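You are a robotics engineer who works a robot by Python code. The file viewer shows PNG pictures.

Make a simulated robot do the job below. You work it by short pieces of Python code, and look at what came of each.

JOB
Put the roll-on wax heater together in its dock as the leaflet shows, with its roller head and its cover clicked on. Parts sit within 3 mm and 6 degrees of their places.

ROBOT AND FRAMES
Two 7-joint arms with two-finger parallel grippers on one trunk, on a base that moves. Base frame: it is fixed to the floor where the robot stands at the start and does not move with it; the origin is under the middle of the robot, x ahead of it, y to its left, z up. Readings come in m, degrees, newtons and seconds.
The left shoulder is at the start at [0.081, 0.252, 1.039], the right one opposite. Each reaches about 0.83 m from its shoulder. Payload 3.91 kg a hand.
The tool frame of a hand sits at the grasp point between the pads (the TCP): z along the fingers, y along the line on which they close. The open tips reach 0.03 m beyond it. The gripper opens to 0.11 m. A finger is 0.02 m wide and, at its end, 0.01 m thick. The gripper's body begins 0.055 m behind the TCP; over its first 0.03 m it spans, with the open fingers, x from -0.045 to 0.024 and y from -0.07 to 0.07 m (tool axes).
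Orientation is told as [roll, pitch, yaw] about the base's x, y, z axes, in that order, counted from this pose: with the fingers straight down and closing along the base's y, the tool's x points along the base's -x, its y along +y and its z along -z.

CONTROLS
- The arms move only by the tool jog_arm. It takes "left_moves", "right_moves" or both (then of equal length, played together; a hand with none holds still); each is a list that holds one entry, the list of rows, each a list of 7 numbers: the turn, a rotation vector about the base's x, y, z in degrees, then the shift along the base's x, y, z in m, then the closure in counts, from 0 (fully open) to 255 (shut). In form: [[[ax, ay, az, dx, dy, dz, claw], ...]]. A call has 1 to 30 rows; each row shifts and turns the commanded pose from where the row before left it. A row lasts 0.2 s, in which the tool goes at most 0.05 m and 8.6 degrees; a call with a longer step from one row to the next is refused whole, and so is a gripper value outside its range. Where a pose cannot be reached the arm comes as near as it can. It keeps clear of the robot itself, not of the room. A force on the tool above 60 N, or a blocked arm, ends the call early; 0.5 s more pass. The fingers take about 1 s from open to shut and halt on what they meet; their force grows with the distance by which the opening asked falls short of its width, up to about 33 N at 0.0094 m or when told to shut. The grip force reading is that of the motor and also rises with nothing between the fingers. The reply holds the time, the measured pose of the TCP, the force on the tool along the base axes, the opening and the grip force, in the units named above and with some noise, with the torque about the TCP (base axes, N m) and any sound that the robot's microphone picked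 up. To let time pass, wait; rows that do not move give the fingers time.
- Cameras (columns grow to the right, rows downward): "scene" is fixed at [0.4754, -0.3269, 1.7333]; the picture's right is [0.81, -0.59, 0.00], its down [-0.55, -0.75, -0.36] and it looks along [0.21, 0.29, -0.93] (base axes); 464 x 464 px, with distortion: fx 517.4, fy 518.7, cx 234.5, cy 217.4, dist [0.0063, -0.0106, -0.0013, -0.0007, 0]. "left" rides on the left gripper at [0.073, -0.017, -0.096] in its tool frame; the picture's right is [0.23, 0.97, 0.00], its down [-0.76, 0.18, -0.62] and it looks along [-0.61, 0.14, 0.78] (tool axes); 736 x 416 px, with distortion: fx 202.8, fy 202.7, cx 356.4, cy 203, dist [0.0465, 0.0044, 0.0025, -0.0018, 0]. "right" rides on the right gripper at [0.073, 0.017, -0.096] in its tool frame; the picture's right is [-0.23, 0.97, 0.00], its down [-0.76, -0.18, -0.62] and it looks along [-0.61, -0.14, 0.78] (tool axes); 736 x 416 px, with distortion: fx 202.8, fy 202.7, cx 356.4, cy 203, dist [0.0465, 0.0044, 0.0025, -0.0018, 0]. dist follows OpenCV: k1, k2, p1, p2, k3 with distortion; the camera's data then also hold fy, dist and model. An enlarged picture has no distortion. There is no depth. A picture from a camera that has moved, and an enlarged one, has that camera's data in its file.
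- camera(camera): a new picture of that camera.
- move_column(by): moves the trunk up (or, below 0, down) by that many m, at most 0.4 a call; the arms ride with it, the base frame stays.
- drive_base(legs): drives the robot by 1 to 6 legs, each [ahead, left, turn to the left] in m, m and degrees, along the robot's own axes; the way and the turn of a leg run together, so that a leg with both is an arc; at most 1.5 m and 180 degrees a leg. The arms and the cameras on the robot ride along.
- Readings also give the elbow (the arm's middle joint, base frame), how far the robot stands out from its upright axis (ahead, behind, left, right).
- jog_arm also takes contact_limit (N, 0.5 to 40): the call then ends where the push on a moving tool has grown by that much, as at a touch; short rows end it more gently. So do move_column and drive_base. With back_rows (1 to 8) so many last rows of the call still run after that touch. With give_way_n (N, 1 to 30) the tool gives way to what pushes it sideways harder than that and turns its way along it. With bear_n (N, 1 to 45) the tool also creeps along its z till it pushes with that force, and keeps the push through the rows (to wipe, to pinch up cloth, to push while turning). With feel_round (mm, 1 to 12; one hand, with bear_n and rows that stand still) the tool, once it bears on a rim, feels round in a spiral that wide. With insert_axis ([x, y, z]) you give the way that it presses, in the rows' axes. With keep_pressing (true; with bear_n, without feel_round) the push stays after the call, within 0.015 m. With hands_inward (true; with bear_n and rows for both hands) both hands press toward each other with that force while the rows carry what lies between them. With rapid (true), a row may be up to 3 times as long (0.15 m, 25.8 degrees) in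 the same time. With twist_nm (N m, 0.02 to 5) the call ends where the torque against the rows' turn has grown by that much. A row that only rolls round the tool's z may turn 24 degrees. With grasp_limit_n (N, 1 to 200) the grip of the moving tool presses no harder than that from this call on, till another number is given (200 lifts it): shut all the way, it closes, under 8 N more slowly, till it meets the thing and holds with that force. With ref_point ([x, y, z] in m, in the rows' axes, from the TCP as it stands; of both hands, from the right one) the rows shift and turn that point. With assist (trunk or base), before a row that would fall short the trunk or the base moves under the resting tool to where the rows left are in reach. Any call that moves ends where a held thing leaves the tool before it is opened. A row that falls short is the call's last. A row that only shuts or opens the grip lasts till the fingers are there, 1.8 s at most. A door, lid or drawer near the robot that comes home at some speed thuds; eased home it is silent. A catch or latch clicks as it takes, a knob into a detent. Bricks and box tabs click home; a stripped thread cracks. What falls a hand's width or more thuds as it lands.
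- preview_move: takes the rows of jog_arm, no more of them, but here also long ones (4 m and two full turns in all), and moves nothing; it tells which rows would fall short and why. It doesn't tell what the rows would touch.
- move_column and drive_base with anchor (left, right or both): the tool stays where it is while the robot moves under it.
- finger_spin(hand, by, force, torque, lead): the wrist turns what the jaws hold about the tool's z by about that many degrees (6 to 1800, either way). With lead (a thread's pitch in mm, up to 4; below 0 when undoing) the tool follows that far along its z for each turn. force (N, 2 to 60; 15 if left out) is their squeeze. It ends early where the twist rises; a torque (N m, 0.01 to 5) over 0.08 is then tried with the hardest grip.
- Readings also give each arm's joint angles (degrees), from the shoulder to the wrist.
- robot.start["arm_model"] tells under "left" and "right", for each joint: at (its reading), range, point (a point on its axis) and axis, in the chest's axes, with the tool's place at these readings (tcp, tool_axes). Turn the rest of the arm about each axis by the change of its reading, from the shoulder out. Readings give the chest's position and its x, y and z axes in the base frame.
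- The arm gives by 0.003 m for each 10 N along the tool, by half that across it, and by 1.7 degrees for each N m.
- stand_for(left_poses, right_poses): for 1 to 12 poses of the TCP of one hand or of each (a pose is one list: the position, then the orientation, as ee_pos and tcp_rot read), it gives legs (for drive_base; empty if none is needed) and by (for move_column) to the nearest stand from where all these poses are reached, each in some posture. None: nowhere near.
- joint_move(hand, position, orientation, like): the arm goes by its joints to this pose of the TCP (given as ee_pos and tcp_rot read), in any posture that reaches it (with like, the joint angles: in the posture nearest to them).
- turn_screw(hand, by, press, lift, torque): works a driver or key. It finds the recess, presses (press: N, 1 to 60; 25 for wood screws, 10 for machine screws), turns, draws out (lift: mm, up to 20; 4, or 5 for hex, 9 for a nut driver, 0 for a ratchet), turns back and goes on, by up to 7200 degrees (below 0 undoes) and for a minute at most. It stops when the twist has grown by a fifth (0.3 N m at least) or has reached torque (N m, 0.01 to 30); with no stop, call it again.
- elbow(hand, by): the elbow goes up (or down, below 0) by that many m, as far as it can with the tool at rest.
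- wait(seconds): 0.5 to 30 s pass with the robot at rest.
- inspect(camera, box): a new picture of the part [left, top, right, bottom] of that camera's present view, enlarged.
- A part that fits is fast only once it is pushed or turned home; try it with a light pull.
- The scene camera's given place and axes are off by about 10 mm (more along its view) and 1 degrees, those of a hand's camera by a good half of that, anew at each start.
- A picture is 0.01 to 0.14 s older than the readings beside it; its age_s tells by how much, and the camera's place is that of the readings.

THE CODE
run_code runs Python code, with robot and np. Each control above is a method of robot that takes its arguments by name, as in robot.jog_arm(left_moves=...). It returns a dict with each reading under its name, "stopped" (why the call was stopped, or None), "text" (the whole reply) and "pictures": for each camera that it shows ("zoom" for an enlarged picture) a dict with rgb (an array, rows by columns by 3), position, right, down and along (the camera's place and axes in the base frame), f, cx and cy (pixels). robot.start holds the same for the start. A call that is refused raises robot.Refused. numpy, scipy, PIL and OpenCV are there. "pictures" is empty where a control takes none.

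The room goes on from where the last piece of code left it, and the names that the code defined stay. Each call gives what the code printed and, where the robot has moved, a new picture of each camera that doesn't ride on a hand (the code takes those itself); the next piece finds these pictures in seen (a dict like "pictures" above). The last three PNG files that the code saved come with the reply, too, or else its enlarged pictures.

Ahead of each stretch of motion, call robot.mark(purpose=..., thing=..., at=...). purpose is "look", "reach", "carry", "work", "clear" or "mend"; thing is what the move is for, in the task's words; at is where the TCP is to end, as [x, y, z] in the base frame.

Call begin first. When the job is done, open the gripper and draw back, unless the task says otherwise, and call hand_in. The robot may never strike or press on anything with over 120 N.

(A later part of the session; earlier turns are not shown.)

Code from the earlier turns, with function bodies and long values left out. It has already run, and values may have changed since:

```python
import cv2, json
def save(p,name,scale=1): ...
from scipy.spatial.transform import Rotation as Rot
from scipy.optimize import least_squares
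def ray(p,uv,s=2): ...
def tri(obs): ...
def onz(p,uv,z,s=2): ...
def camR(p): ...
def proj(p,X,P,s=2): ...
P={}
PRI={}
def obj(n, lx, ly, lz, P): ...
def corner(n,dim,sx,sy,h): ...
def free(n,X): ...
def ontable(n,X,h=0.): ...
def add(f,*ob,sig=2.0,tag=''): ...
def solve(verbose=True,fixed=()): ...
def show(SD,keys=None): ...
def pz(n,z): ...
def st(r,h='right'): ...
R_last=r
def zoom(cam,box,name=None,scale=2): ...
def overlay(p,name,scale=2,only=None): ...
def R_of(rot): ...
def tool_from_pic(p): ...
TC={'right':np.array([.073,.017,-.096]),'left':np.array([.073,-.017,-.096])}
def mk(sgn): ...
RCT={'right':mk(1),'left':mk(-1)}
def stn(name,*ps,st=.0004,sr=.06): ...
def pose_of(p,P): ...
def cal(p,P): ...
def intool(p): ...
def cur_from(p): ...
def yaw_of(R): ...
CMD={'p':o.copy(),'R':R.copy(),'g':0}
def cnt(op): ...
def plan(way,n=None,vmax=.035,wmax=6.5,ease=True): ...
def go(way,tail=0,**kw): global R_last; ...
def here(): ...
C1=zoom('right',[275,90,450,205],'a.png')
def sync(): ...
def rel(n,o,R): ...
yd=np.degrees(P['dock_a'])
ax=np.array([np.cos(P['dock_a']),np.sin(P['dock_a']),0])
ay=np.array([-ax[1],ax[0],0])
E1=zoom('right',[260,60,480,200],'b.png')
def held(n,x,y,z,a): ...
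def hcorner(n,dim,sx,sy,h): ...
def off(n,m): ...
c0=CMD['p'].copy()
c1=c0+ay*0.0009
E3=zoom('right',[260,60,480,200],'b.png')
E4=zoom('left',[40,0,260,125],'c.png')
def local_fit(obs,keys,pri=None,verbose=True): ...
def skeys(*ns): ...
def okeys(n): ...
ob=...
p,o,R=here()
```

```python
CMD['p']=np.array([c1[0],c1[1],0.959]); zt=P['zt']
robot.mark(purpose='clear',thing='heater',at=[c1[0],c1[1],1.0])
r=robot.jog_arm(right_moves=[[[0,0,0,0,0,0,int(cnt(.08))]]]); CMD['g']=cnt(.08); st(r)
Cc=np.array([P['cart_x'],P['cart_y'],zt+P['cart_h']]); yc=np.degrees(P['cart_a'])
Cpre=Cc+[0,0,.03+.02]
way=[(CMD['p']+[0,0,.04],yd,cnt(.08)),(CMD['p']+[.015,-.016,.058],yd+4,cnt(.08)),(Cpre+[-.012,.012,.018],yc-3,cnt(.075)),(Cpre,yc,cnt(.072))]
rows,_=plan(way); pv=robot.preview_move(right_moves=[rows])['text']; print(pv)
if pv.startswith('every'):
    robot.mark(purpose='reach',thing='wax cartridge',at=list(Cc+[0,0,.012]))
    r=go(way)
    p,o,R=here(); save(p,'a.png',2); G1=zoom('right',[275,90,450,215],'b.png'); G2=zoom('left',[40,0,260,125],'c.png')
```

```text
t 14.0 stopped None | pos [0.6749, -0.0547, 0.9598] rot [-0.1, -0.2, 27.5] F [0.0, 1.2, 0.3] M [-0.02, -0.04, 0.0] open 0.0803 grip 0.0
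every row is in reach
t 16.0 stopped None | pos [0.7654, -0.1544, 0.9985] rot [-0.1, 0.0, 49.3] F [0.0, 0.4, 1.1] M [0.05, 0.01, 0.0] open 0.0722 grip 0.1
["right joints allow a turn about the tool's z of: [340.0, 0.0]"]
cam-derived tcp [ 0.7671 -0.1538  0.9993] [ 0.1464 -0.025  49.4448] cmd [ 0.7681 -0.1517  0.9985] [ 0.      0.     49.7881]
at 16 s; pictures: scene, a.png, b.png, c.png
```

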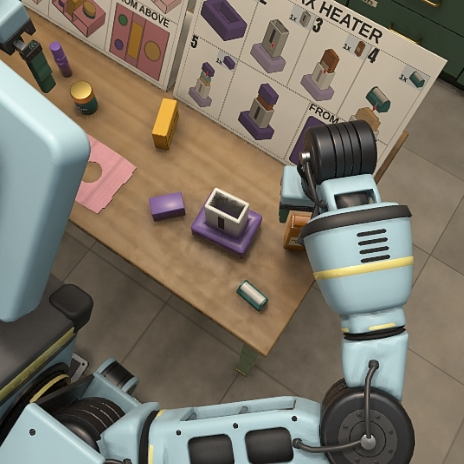

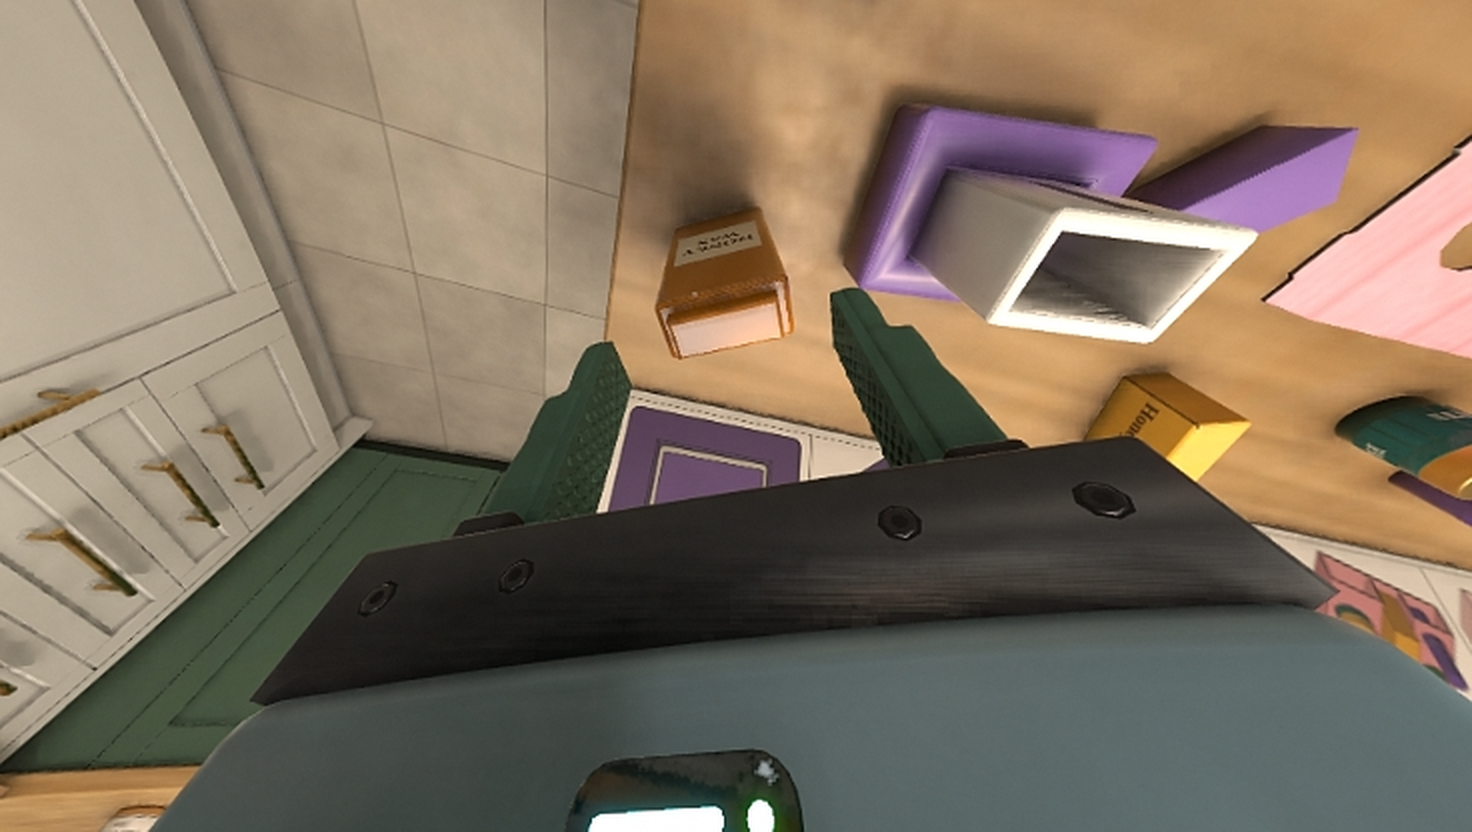

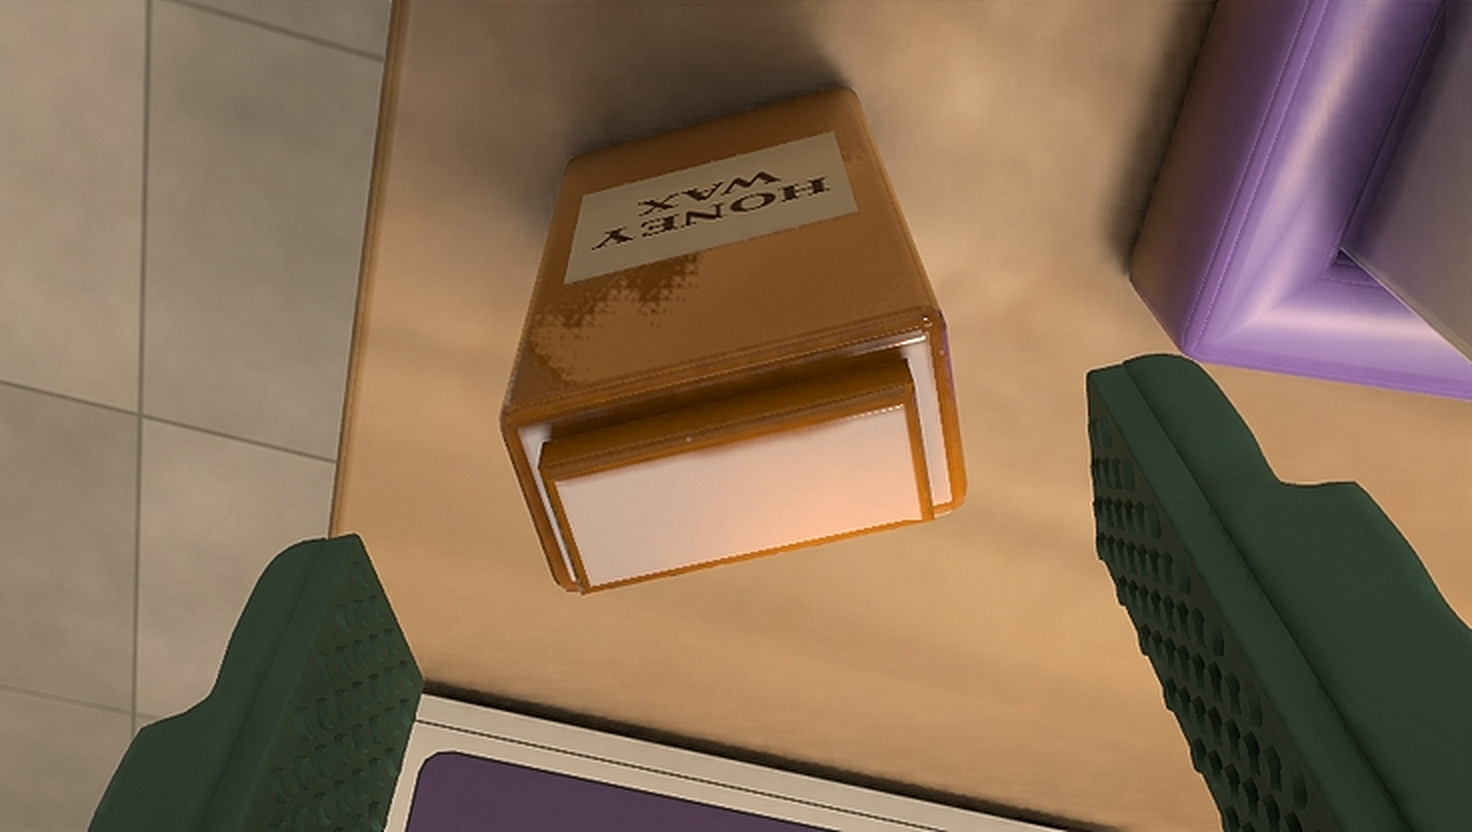

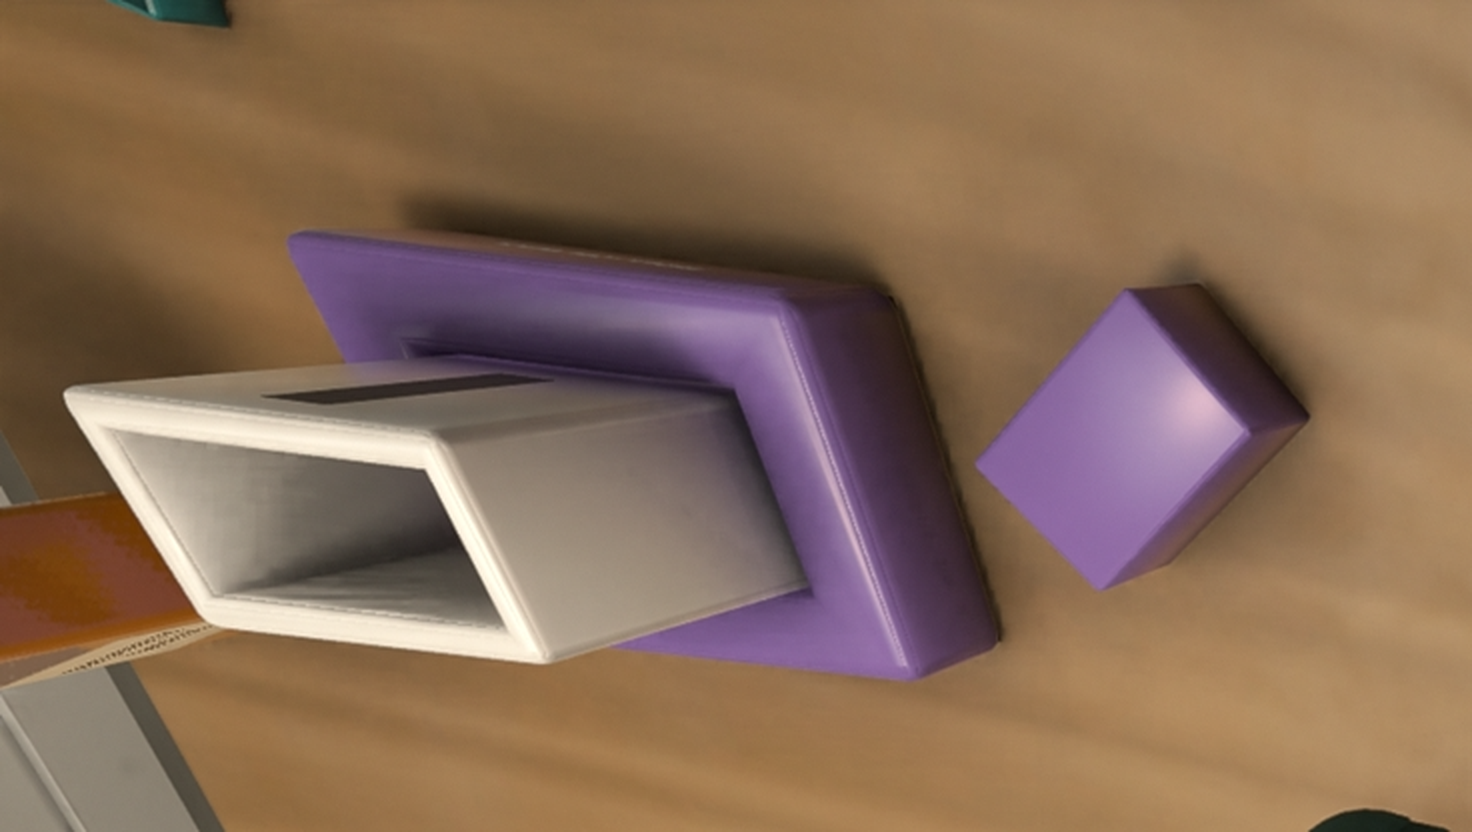

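```python
print(R_last['right_joint angles'])
stn('r5',G1,st=.001,sr=.1)
ob=[(G1,uv,corner('cart','lab',-1,sy,h),1.2) for sy,h,uv in ((1,'lab_0',(834,131)),(-1,'lab_0',(582,195)),(1,'lab_1',(858,211)),(-1,'lab_1',(563,284)))]
ob+=[(G1,(541,443),corner('cart','nk',-1,-1,'cart_h'),4),(G1,(905,358),corner('cart','nk',-1,1,'cart_h'),4),(G1,(938,521),corner('cart','nk',1,1,'nk_h'),6),(G1,(579,599),corner('cart','nk',1,-1,'nk_h'),6)]
local_fit(ob,skeys('r5'))
def tool_cal(p):
    # tool pose in the world model, from the fitted station
    o,R=pose_of(p,P); c=p['cam']; dr=np.array([P[c+'_r%d'%i] for i in range(3)]); dt=np.array([P[c+'_t%d'%i] for i in range(3)])
    Rn=R@cv2.Rodrigues(dr)[0].T; on=o-Rn@dt; Rt=Rn@RCT[c].T; return on-Rt@TC[c],Rt
oc,Rc=tool_cal(G1); print(oc,yaw_of(Rc),rel('cart',oc,Rc))
for q in (C1,E1,E3): print(tool_cal(q)[0])
G3=zoom('scene',[189,180,266,257],'a.png'); G4=zoom('right',[430,40,660,185],'b.png')
```

```text
[143.0, 55.2, -90.9, 97.6, -76.7, 103.2, -164.5]
res [-0.5 -0.2  0.4  0.6 -0.2 -0.5  0.1 -0.  -0.1  0.1  0.7  0.1 -0.1  0.2 -0.  -0. ]
r5_st0 -0.2±0.3; r5_st1 -0.3±0.3; r5_st2 0.1±0.6
[ 0.7671 -0.1541  0.999 ] [ 0.1193 -0.0268 49.4716] (array([0.0025, 0.0008]), np.float64(0.31651278686639017))
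[0.7467 0.1034 0.994 ]
[ 0.6794 -0.0563  0.9841]
[ 0.6787 -0.0559  0.9601]
at 16 s; pictures: a.png, b.png
```

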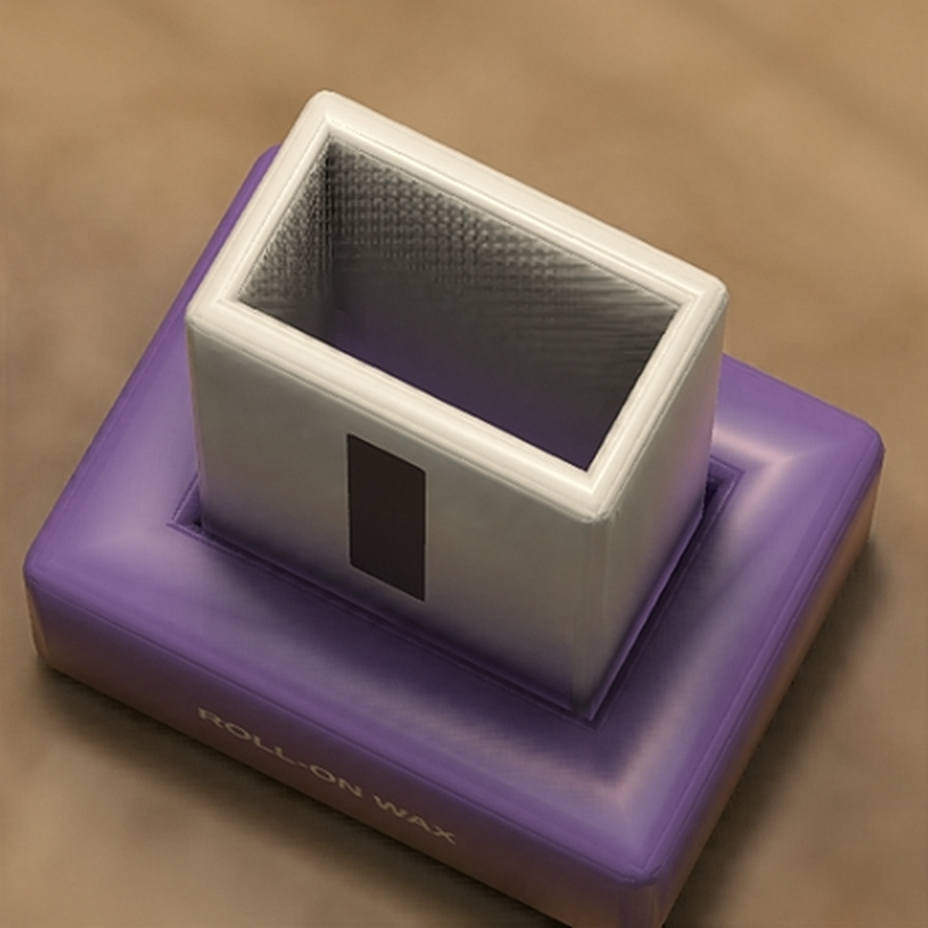

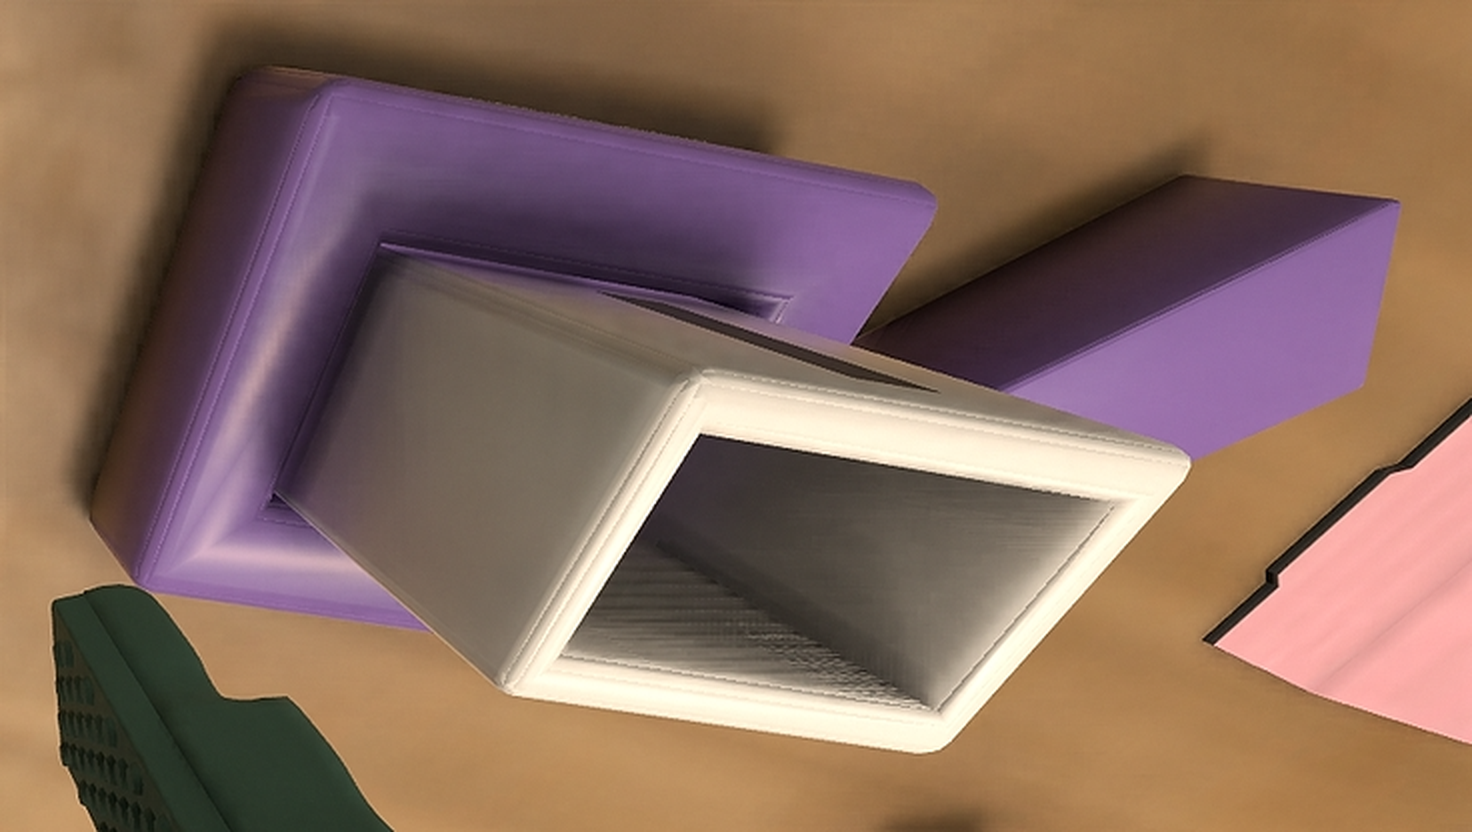

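```python
G4['stn']='r5'; stn('l5',G2,st=.001,sr=.1)
held('h5',P['dock_x'],P['dock_y'],.014,P['dock_a'])
ob5=list(ob)
ob5+=[(G3,uv,hcorner('h5','win',-1,sy,h),1.2) for sy,h,uv in ((1,'win_0',(351,564)),(-1,'win_0',(425,601)),(1,'win_1',(347,432)),(-1,'win_1',(426,470)))]
ob5+=[(G3,uv,hcorner('h5','ho',sx,sy,'heat_h'),4) for sx,sy,uv in ((-1,1,(182,312)),(1,1,(322,84)),(1,-1,(733,283)),(-1,-1,(602,526)))]
ob5+=[(G3,uv,corner('dock','dki',sx,sy,'dock_h'),2) for sx,sy,uv in ((-1,1,(166,524)),(1,-1,(746,472)),(-1,-1,(598,726)))]
ob5+=[(G2,uv,hcorner('h5','win',-1,sy,h),2.5) for sy,h,uv in ((1,'win_0',(556,380)),(-1,'win_0',(505,373)),(1,'win_1',(327,404)),(-1,'win_1',(260,396)))]
ob5+=[(G2,uv,hcorner('h5','ho',sx,sy,'heat_h'),4) for sx,sy,uv in ((-1,1,(433,434)),(1,1,(547,666)),(1,-1,(203,625)),(-1,-1,(57,391)))]
ob5+=[(G2,(975,466),corner('cov','cv',-1,-1,'cov_h'),2),(G2,(1101,591),corner('cov','cv',1,-1,'cov_h'),2),(G2,(1127,289),corner('cov','cv',-1,1,'cov_h'),2),(G2,(400,338),corner('dock','dki',-1,-1,'dock_h'),3)]
ob5+=[(G4,uv,hcorner('h5','ho',sx,sy,'heat_h'),5) for sx,sy,uv in ((-1,1,(1203,455)),(1,1,(938,758)),(1,-1,(497,693)),(-1,-1,(697,368)))]
ob5+=[(G4,(1399,201),corner('cov','cv',-1,1,'cov_h'),3),(G4,(1366,385),corner('cov','cv',1,1,'cov_h'),3),(G4,(792,297),corner('dock','dki',-1,1,'dock_h'),3),(G4,(255,519),corner('dock','dki',1,-1,'dock_h'),3)]
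local_fit(ob5,okeys('h5')+skeys('r5','l5')); off('h5','dock')
oc,Rc=tool_cal(G1); print(oc,rel('cart',oc,Rc))
CMD['p']=oc.copy(); CMD['R']=Rc.copy()
Gc=Cc+[0,0,.030-.018]
r=go([(Gc+[0,0,.024],yc,cnt(.07)),(Gc,yc,cnt(.066))],vmax=.015)
r=robot.jog_arm(right_moves=[[[0,0,0,0,0,0,255]]],grasp_limit_n=30); CMD['g']=255; st(r)
p,o,R=here(); H1=zoom('right',[275,90,450,215],'b.png')
```

```text
res [-1.  -0.   0.5  0.7 -0.6 -0.5  0.3 -0.1  0.1 -0.   0.5 -0.  -0.3  0.   0.1 -0.2  0.5  0.1 -0.8 -0.5  1.4  0.1 -0.7  0.1  0.4  1.6 -0.1  0.2 -0.1
  0.6 -0.7 -0.3  2.9 -2.  -4.3 -0.1 -1.   2.5  0.7  0.3 -2.1  0.1 -0.1  0.4 -0.6  0.1  0.3  0.4  0.5 -0.3  1.2 -0.   0.2 -0.8  0.4 -0.4 -0.6  0.3
  0.2 -0.3 -0.   0.2  0.1  0.5 -0.2 -0.4  0.6 -0.1  0.2  0.2  0.9 -0.4 -0.8 -0.1 -0.3  1.3  2.  -0.5]
h5_x 678.8±0.2; h5_y -55.3±0.2; h5_z 13.6±0.3; h5_a 27.43°±0.24; h5_tx -0.4±2.7; h5_ty -1.6±2.8; r5_st0 -0.3±0.3; r5_st1 -0.1±0.3; r5_st2 -0.4±0.3; l5_st0 -0.1±0.7; l5_st1 0.1±0.6; l5_st2 -0.0±0.7
h5 rel dock depth,left mm [0.2321 0.2907] yaw -0.22549146681717322
[ 0.767  -0.1542  0.9995] (array([0.0026, 0.0008]), np.float64(0.3218846334903702))
t 17.6 stopped None | pos [0.767, -0.1511, 0.9579] rot [-0.2, 0.0, 49.8] F [-0.2, -0.5, 0.6] M [-0.01, 0.01, -0.01] open 0.0666 grip 0.0
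["right joints allow a turn about the tool's z of: [340.0, 0.0]"]
t 18.6 stopped None | pos [0.7671, -0.1513, 0.9584] rot [-0.2, 0.0, 49.8] F [0.0, -0.5, 0.7] M [0.0, 0.02, 0.0] open 0.0514 grip 33.1
cam-derived tcp [ 0.768  -0.1496  0.9599] [-0.2555  0.0627 49.8887] cmd [ 0.7681 -0.1517  0.9605] [ 0.      0.     49.7881]
at 19 s; pictures: scene, b.png
```

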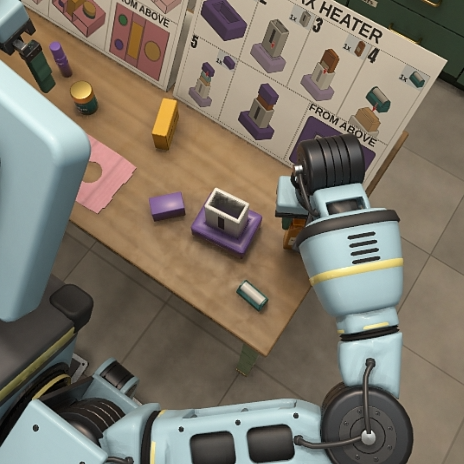

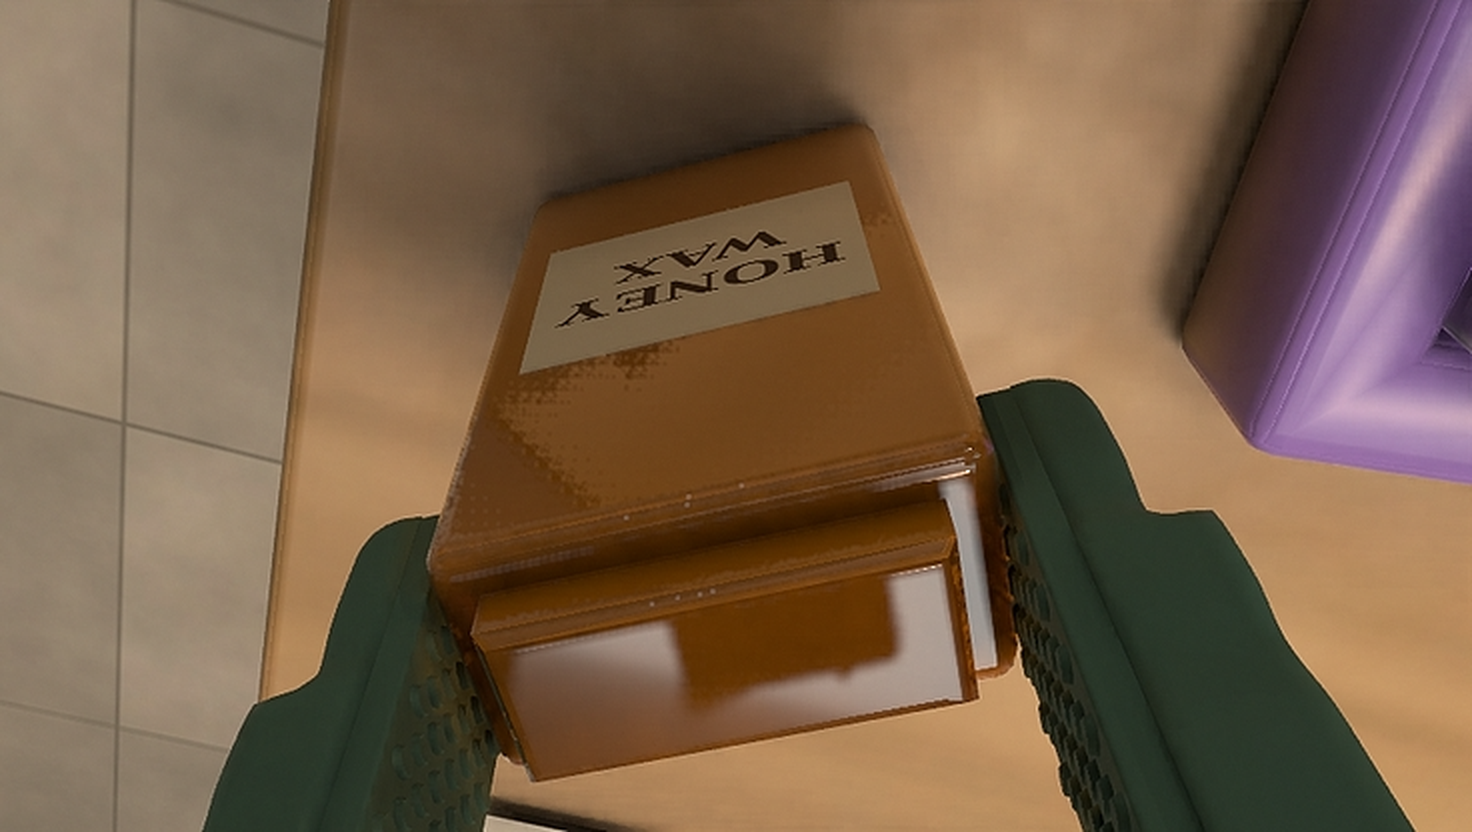

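```python
stn('r6',H1,st=.0015,sr=.1)
ob=[(H1,uv,corner('cart','lab',-1,sy,h),1.2) for sy,h,uv in ((1,'lab_0',(850,181)),(-1,'lab_0',(551,253)),(1,'lab_1',(880,291)),(-1,'lab_1',(519,375)))]
ob+=[(H1,(479,596),corner('cart','nk',-1,-1,'cart_h'),4),(H1,(945,499),corner('cart','nk',-1,1,'cart_h'),4),(H1,(984,702),corner('cart','nk',1,1,'nk_h'),6),(H1,(527,789),corner('cart','nk',1,-1,'nk_h'),6)]
local_fit(ob,skeys('r6')); oc,Rc=tool_cal(H1); d,da=rel('cart',oc,Rc); print(oc,yaw_of(Rc),d,da)
CMD['p']=oc.copy()
Hk=np.array([P['h5_x'],P['h5_y']]); yh=np.degrees(P['h5_a']); htop=P['h5_z']+P['heat_h']
hov=np.array([*Hk,oc[2]+htop+.009])-ax*d[0]-ay*d[1]
g0=oc.copy(); u=(hov-g0); u[2]=0
way=[(g0+[0,0,.045],yc-3,255),(g0+u*.15+[0,0,.10],yc-8,255),(g0+u*.4+[0,0,.132],yc-14,255),(g0+u*.8+[0,0,.134],yh+2,255),(hov,yh,255)]
rows,_=plan(way,vmax=.03); pv=robot.preview_move(right_moves=[rows])['text']; print(pv)
if pv.startswith('every'):
    robot.mark(purpose='carry',thing='wax cartridge',at=[*Hk,oc[2]+.03])
    r=go(way,vmax=.03); print(r['right_joint angles'])
    p,o,R=here(); I1=zoom('right',[275,80,450,205],'a.png'); I2=zoom('left',[0,0,260,147],'b.png'); I3=zoom('scene',[189,170,266,247],'c.png')
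```

```text
res [-0.5  0.3  0.4  0.7  0.3 -0.3 -0.2 -0.8 -0.4  0.2  0.4  0.3 -0.5  0.4 -0.1 -0.2]
r6_st0 -1.1±0.3; r6_st1 -0.0±0.3; r6_st2 0.2±0.4
[ 0.7688 -0.1504  0.9598] [-0.2657  0.028  49.8721] [-0.0014 -0.0003] -0.08406340733765916
every row is in reach
t 21.2 stopped None | pos [0.6768, -0.0534, 1.0796] rot [-0.2, 0.2, 27.6] F [-0.5, -0.5, -1.1] M [0.01, -0.03, 0.02] open 0.0514 grip 33.1
["right joints allow a turn about the tool's z of: [300.0, -50.0]"]
[154.0, 40.6, -89.7, 99.9, -63.1, 105.5, -123.7]
cam-derived tcp [ 0.6796 -0.0536  1.0809] [-0.1898  0.2053 27.7784] cmd [ 0.6799 -0.0543  1.0806] [ 0.      0.     27.4311]
at 21 s; pictures: scene, a.png, b.png, c.png
```

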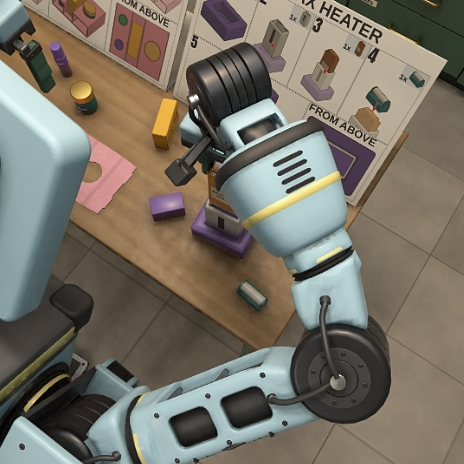

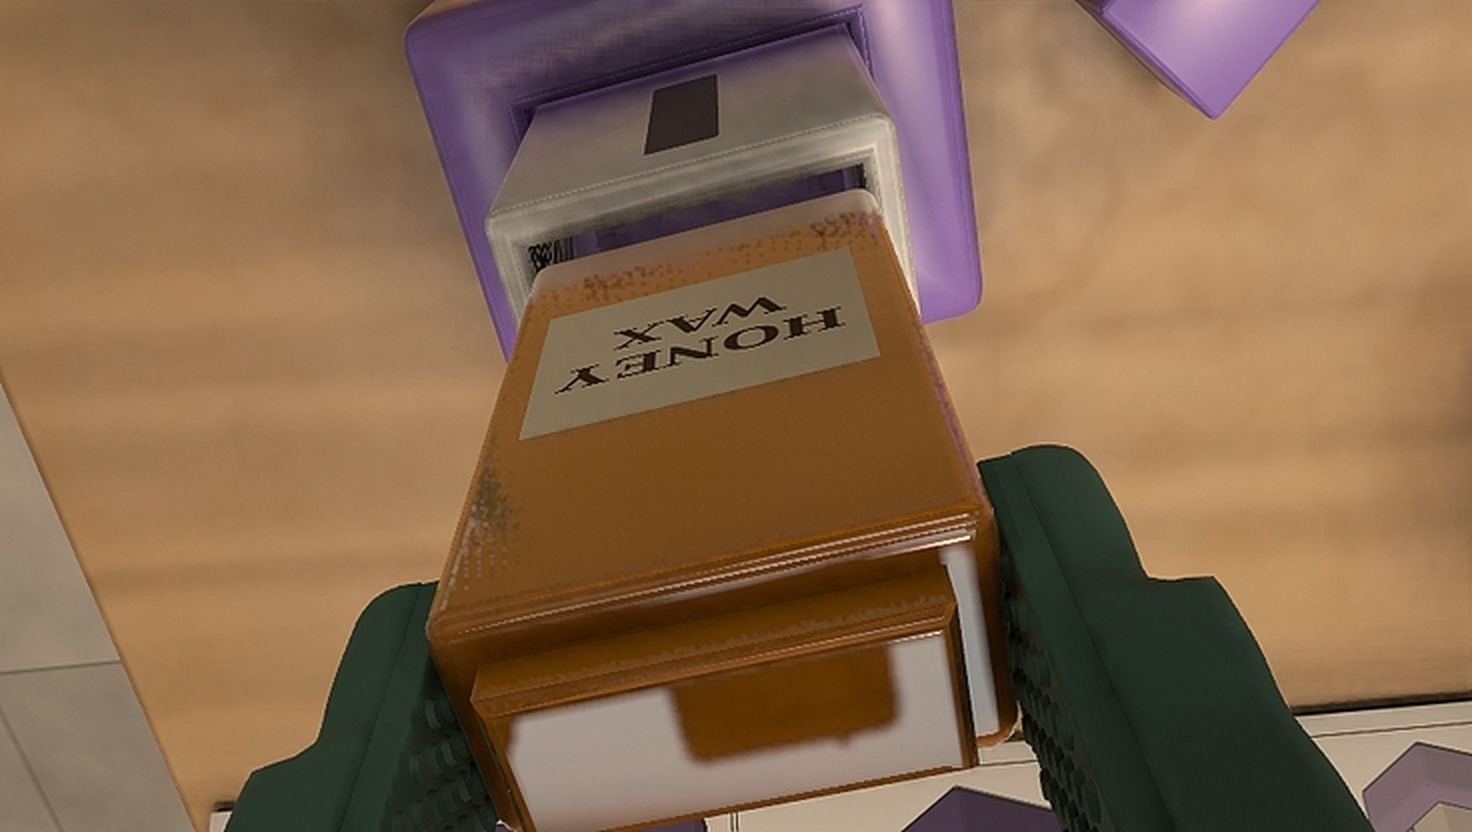

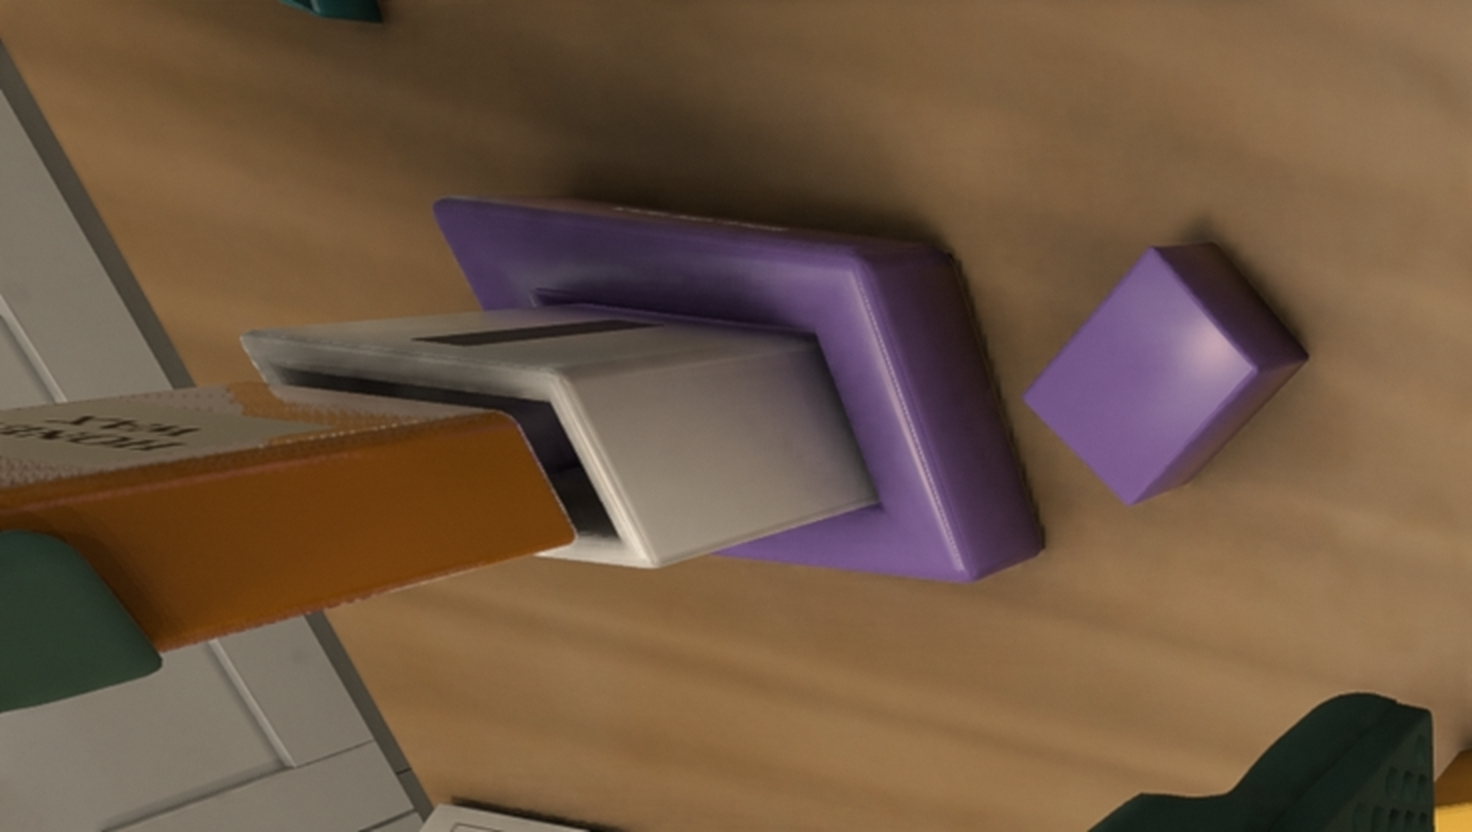

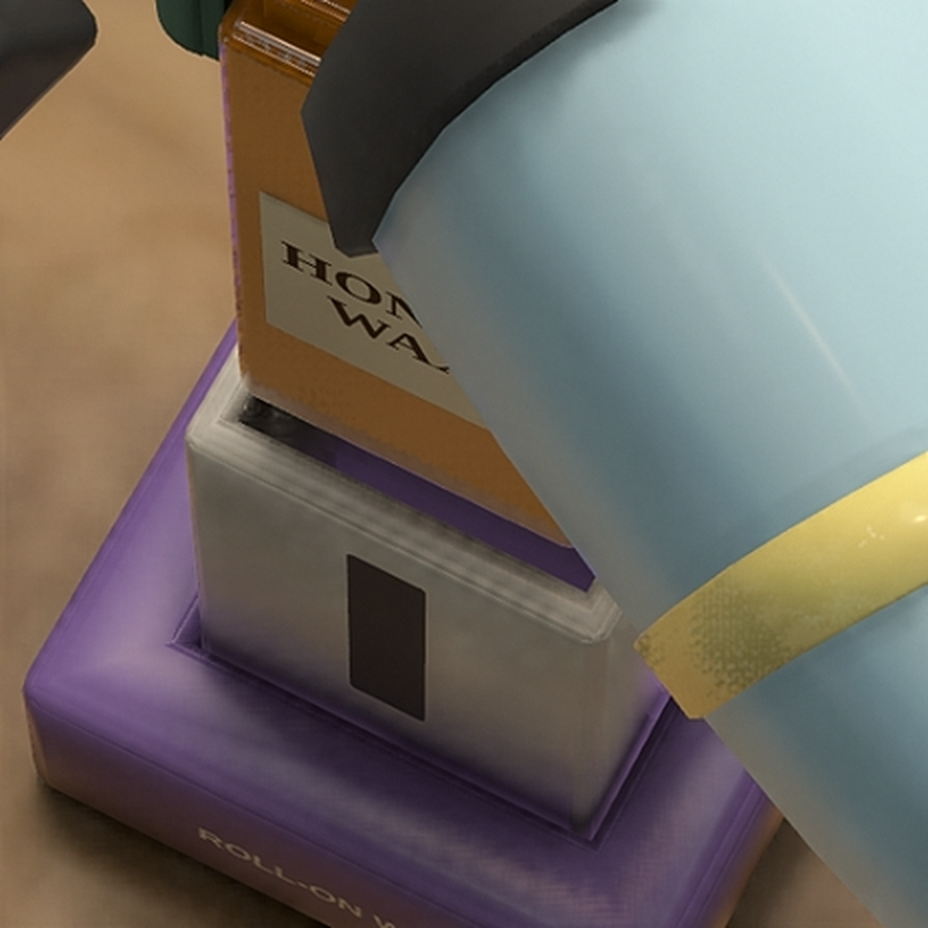

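```python
stn('r7',I1,st=.0015,sr=.1); stn('l7',I2,st=.001,sr=.1)
held('c7',P['h5_x'],P['h5_y'],.121,P['h5_a'])
ob=[(I1,uv,hcorner('c7','lab',-1,sy,h),1.2) for sy,h,uv in ((1,'lab_0',(850,246)),(-1,'lab_0',(551,319)),(1,'lab_1',(880,356)),(-1,'lab_1',(519,440)))]
ob+=[(I1,(479,661),hcorner('c7','nk',-1,-1,'cart_h'),4),(I1,(945,564),hcorner('c7','nk',-1,1,'cart_h'),4),(I1,(984,767),hcorner('c7','nk',1,1,'nk_h'),6)]
ob+=[(I1,uv,hcorner('h5','win',-1,sy,h),1.2) for sy,h,uv in ((1,'win_0',(716,74)),(-1,'win_0',(654,90)),(1,'win_1',(718,136)),(-1,'win_1',(643,155)))]
ob+=[(I1,(862,5),corner('dock','dki',-1,1,'dock_h'),2.5),(I1,(508,104),corner('dock','dki',-1,-1,'dock_h'),2.5),(I1,(1214,121),corner('cov','cv',1,-1,'cov_h'),2.5)]
ob+=[(I2,(1023,399),corner('cov','cv',-1,-1,'cov_h'),2),(I2,(1131,506),corner('cov','cv',1,-1,'cov_h'),2),(I2,(1153,247),corner('cov','cv',-1,1,'cov_h'),2),(I2,(1257,369),corner('cov','cv',1,1,'cov_h'),2)]
ob+=[(I2,uv,hcorner('h5','ho',sx,sy,'heat_h'),3) for sx,sy,uv in ((-1,1,(557,371)),(1,1,(655,571)),(-1,-1,(236,334)))]
ob+=[(I2,(520,414),hcorner('c7','co',-1,1,0),3),(I2,(580,542),hcorner('c7','co',1,1,0),3),(I2,(331,428),hcorner('c7','lab',-1,1,'lab_0'),4)]
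ob+=[(I3,(266,324),hcorner('c7','lab',-1,1,'lab_0'),1.5),(I3,(259,191),hcorner('c7','lab',-1,1,'lab_1'),1.5)]
local_fit(ob,okeys('c7')+skeys('r7','l7')); dd=off('c7','h5'); print(tool_cal(I1)[0])
for sy,h,uv in ((1,'win_0',(351,684)),(-1,'win_0',(425,721)),(1,'win_1',(347,553)),(-1,'win_1',(426,590))): print(proj(I3,hcorner('h5','win',-1,sy,h)(P),P)-uv)
```

```text
res [-0.9 -0.  -0.1  0.2  0.3 -0.5 -0.3 -0.3 -0.2  0.4  0.5  0.2 -0.4  0.4 -0.  -0.2  0.4 -0.1 -0.2  0.3  1.1 -0.  -0.4  1.6  0.3 -0.1  0.1 -0.1 -0.3
 -0.2 -1.1  0.4 -0.5 -0.1  0.9  0.5  0.   0.8  0.3 -0.3 -0.6 -0.4 -1.4 -0.6  1.9  0.1  1.5 -0.2 -0.3 -1.4  0.1  0.1]
c7_x 678.0±0.2; c7_y -54.4±0.2; c7_z 120.5±0.4; c7_a 27.78°±0.21; c7_tx 2.6±2.9; c7_ty -1.0±2.8; r7_st0 -0.0±0.3; r7_st1 -0.4±0.3; r7_st2 0.2±0.5; l7_st0 -0.1±0.7; l7_st1 -0.1±0.6; l7_st2 0.3±0.7
c7 rel h5 depth,left mm [-0.2859  1.1337] yaw 0.35157655098940915
[ 0.6794 -0.0535  1.0806]
[[0.617  0.4729]]
[[-0.9802 -0.2425]]
[[ 1.6334 -0.5378]]
[[-0.816   0.5534]]
at 21 s; pictures: none, as the robot has not moved
```

```python
oc,Rc=tool_cal(I1); CMD['p']=oc.copy(); CMD['R']=Rc.copy()
Rt=Rot.from_euler('z',-.35,degrees=True).as_matrix()@Rc
c1=oc-np.array([*dd,0]); z0=oc[2]
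r=go([(c1+[0,0,-.005],Rt,255),(c1+[0,0,-.097],Rt,255)],vmax=.005,ease=False,contact_limit=8)
p,o,R=here(); print('travel',z0-o[2]); J1=zoom('right',[275,90,450,215],'a.png'); J2=zoom('left',[0,0,260,147],'b.png')
```

```text
t 25.9 stopped stopped in row 20 (right hand): the force on the tool changed by as much as was asked; the commanded pose now lies on the row's line, as far along as the tool got | pos [0.6778, -0.0541, 0.9884] rot [0.0, 0.1, 27.2] F [0.2, -0.4, 0.4] M [0.03, -0.05, -0.03] open 0.0514 grip 33.0
["right joints allow a turn about the tool's z of: [300.0, -50.0]", "stopped in row 20 (right hand): the force on the tool changed by as much as was asked; the commanded pose now lies on the row's line, as far along as the tool got"]
cam-derived tcp [ 0.6817 -0.054   0.9907] [-0.1627  0.1341 27.3165] cmd [ 0.6802 -0.0544  0.9836] [-0.1438  0.1355 27.4171]
travel 0.08989456391845763
at 26 s; pictures: scene, a.png, b.png
```

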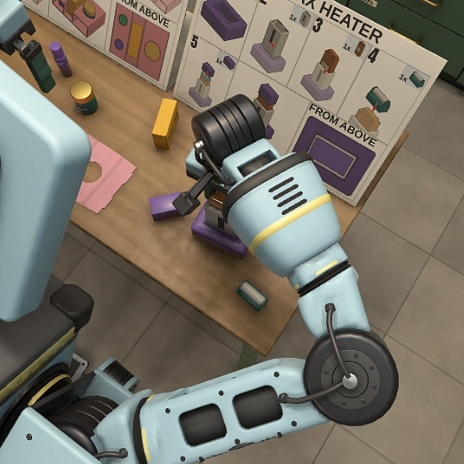

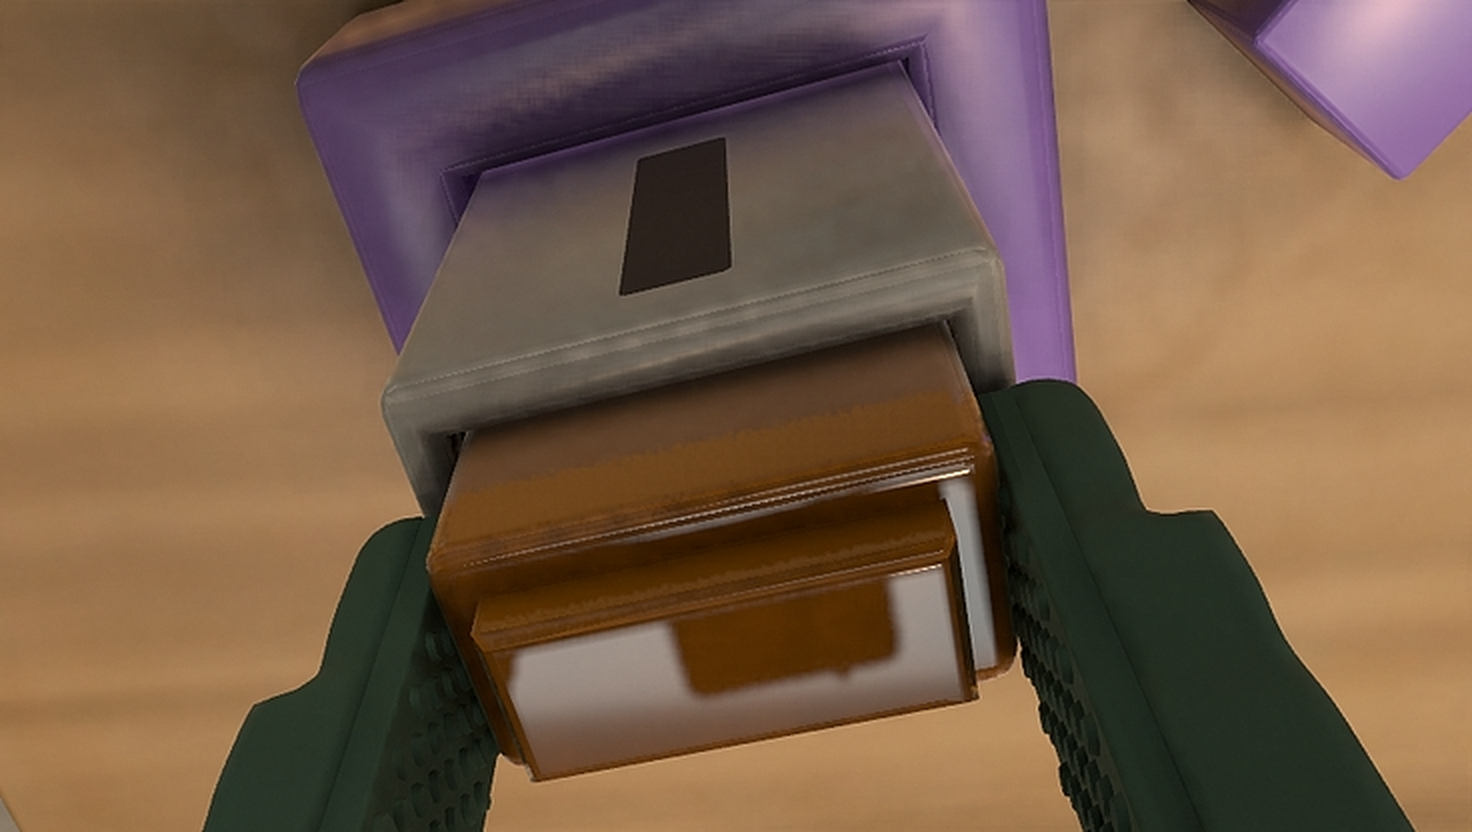

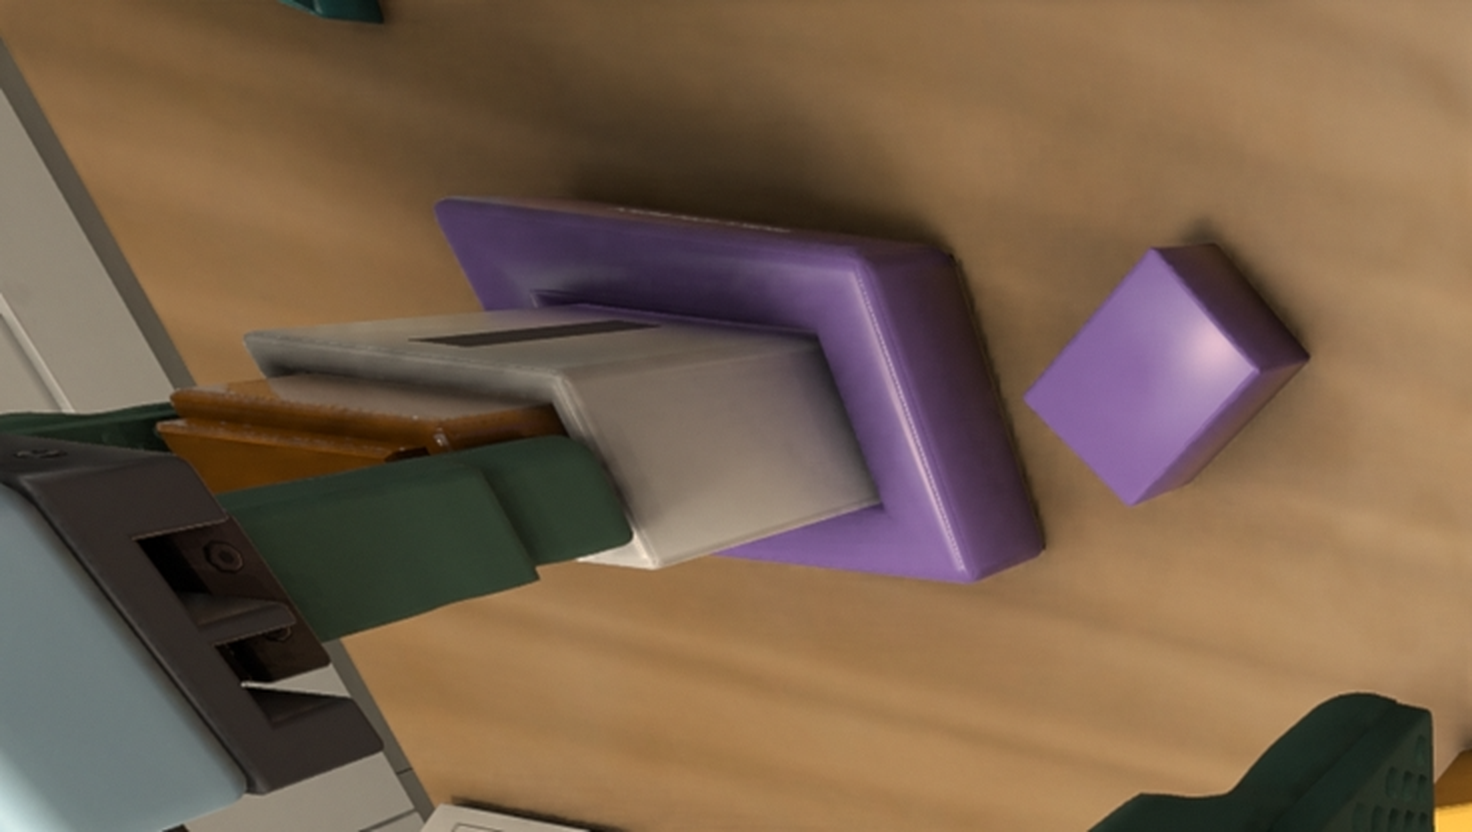

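```python
CMD['p']=np.array([c1[0],c1[1],0.990])
robot.mark(purpose='clear',thing='wax cartridge',at=[c1[0],c1[1],1.03])
r=robot.jog_arm(right_moves=[[[0,0,0,0,0,0,int(cnt(.068))]]]); CMD['g']=cnt(.068); st(r)
Ro=np.array([P['rol_x'],P['rol_y'],zt]); yr=np.degrees(P['rol_a'])
Rpre=Ro+[0,0,.03+.03+.017]; g0=CMD['p'].copy(); u=Rpre-g0; u[2]=0
way=[(g0+[0,0,.032],yh,cnt(.068)),(g0+u*.15+[0,0,.043],yh-2,cnt(.068)),(g0+u*.68+[0,0,.036],yr+3,cnt(.07)),(Rpre+[0,0,.055],yr,cnt(.07)),(Rpre,yr,cnt(.07))]
rows,_=plan(way,vmax=.03); pv=robot.preview_move(right_moves=[rows])['text']; print(pv)
if pv.startswith('every'):
    robot.mark(purpose='reach',thing='roller head',at=list(Ro+[0,0,.034]))
    r=go(way,vmax=.03)
    p,o,R=here(); save(p,'a.png',2); K1=zoom('right',[285,105,435,200],'b.png'); K2=zoom('scene',[189,170,266,247],'c.png')
```

```text
t 26.5 stopped None | pos [0.678, -0.0548, 0.9876] rot [0.0, 0.1, 27.2] F [-0.5, 0.4, -1.1] M [0.01, 0.02, -0.03] open 0.0684 grip 0.1
every row is in reach
t 29.2 stopped None | pos [0.6423, -0.1851, 0.9166] rot [-0.2, -0.2, 13.5] F [-0.3, 0.2, 0.2] M [-0.01, 0.0, -0.03] open 0.0694 grip 0.1
["right joints allow a turn about the tool's z of: [280.0, -60.0]"]
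cam-derived tcp [ 0.6448 -0.1838  0.9186] [-0.0542 -0.1155 13.388 ] cmd [ 0.6441 -0.1828  0.9184] [ 0.      0.     13.5849]
at 29 s; pictures: scene, a.png, b.png, c.png
```

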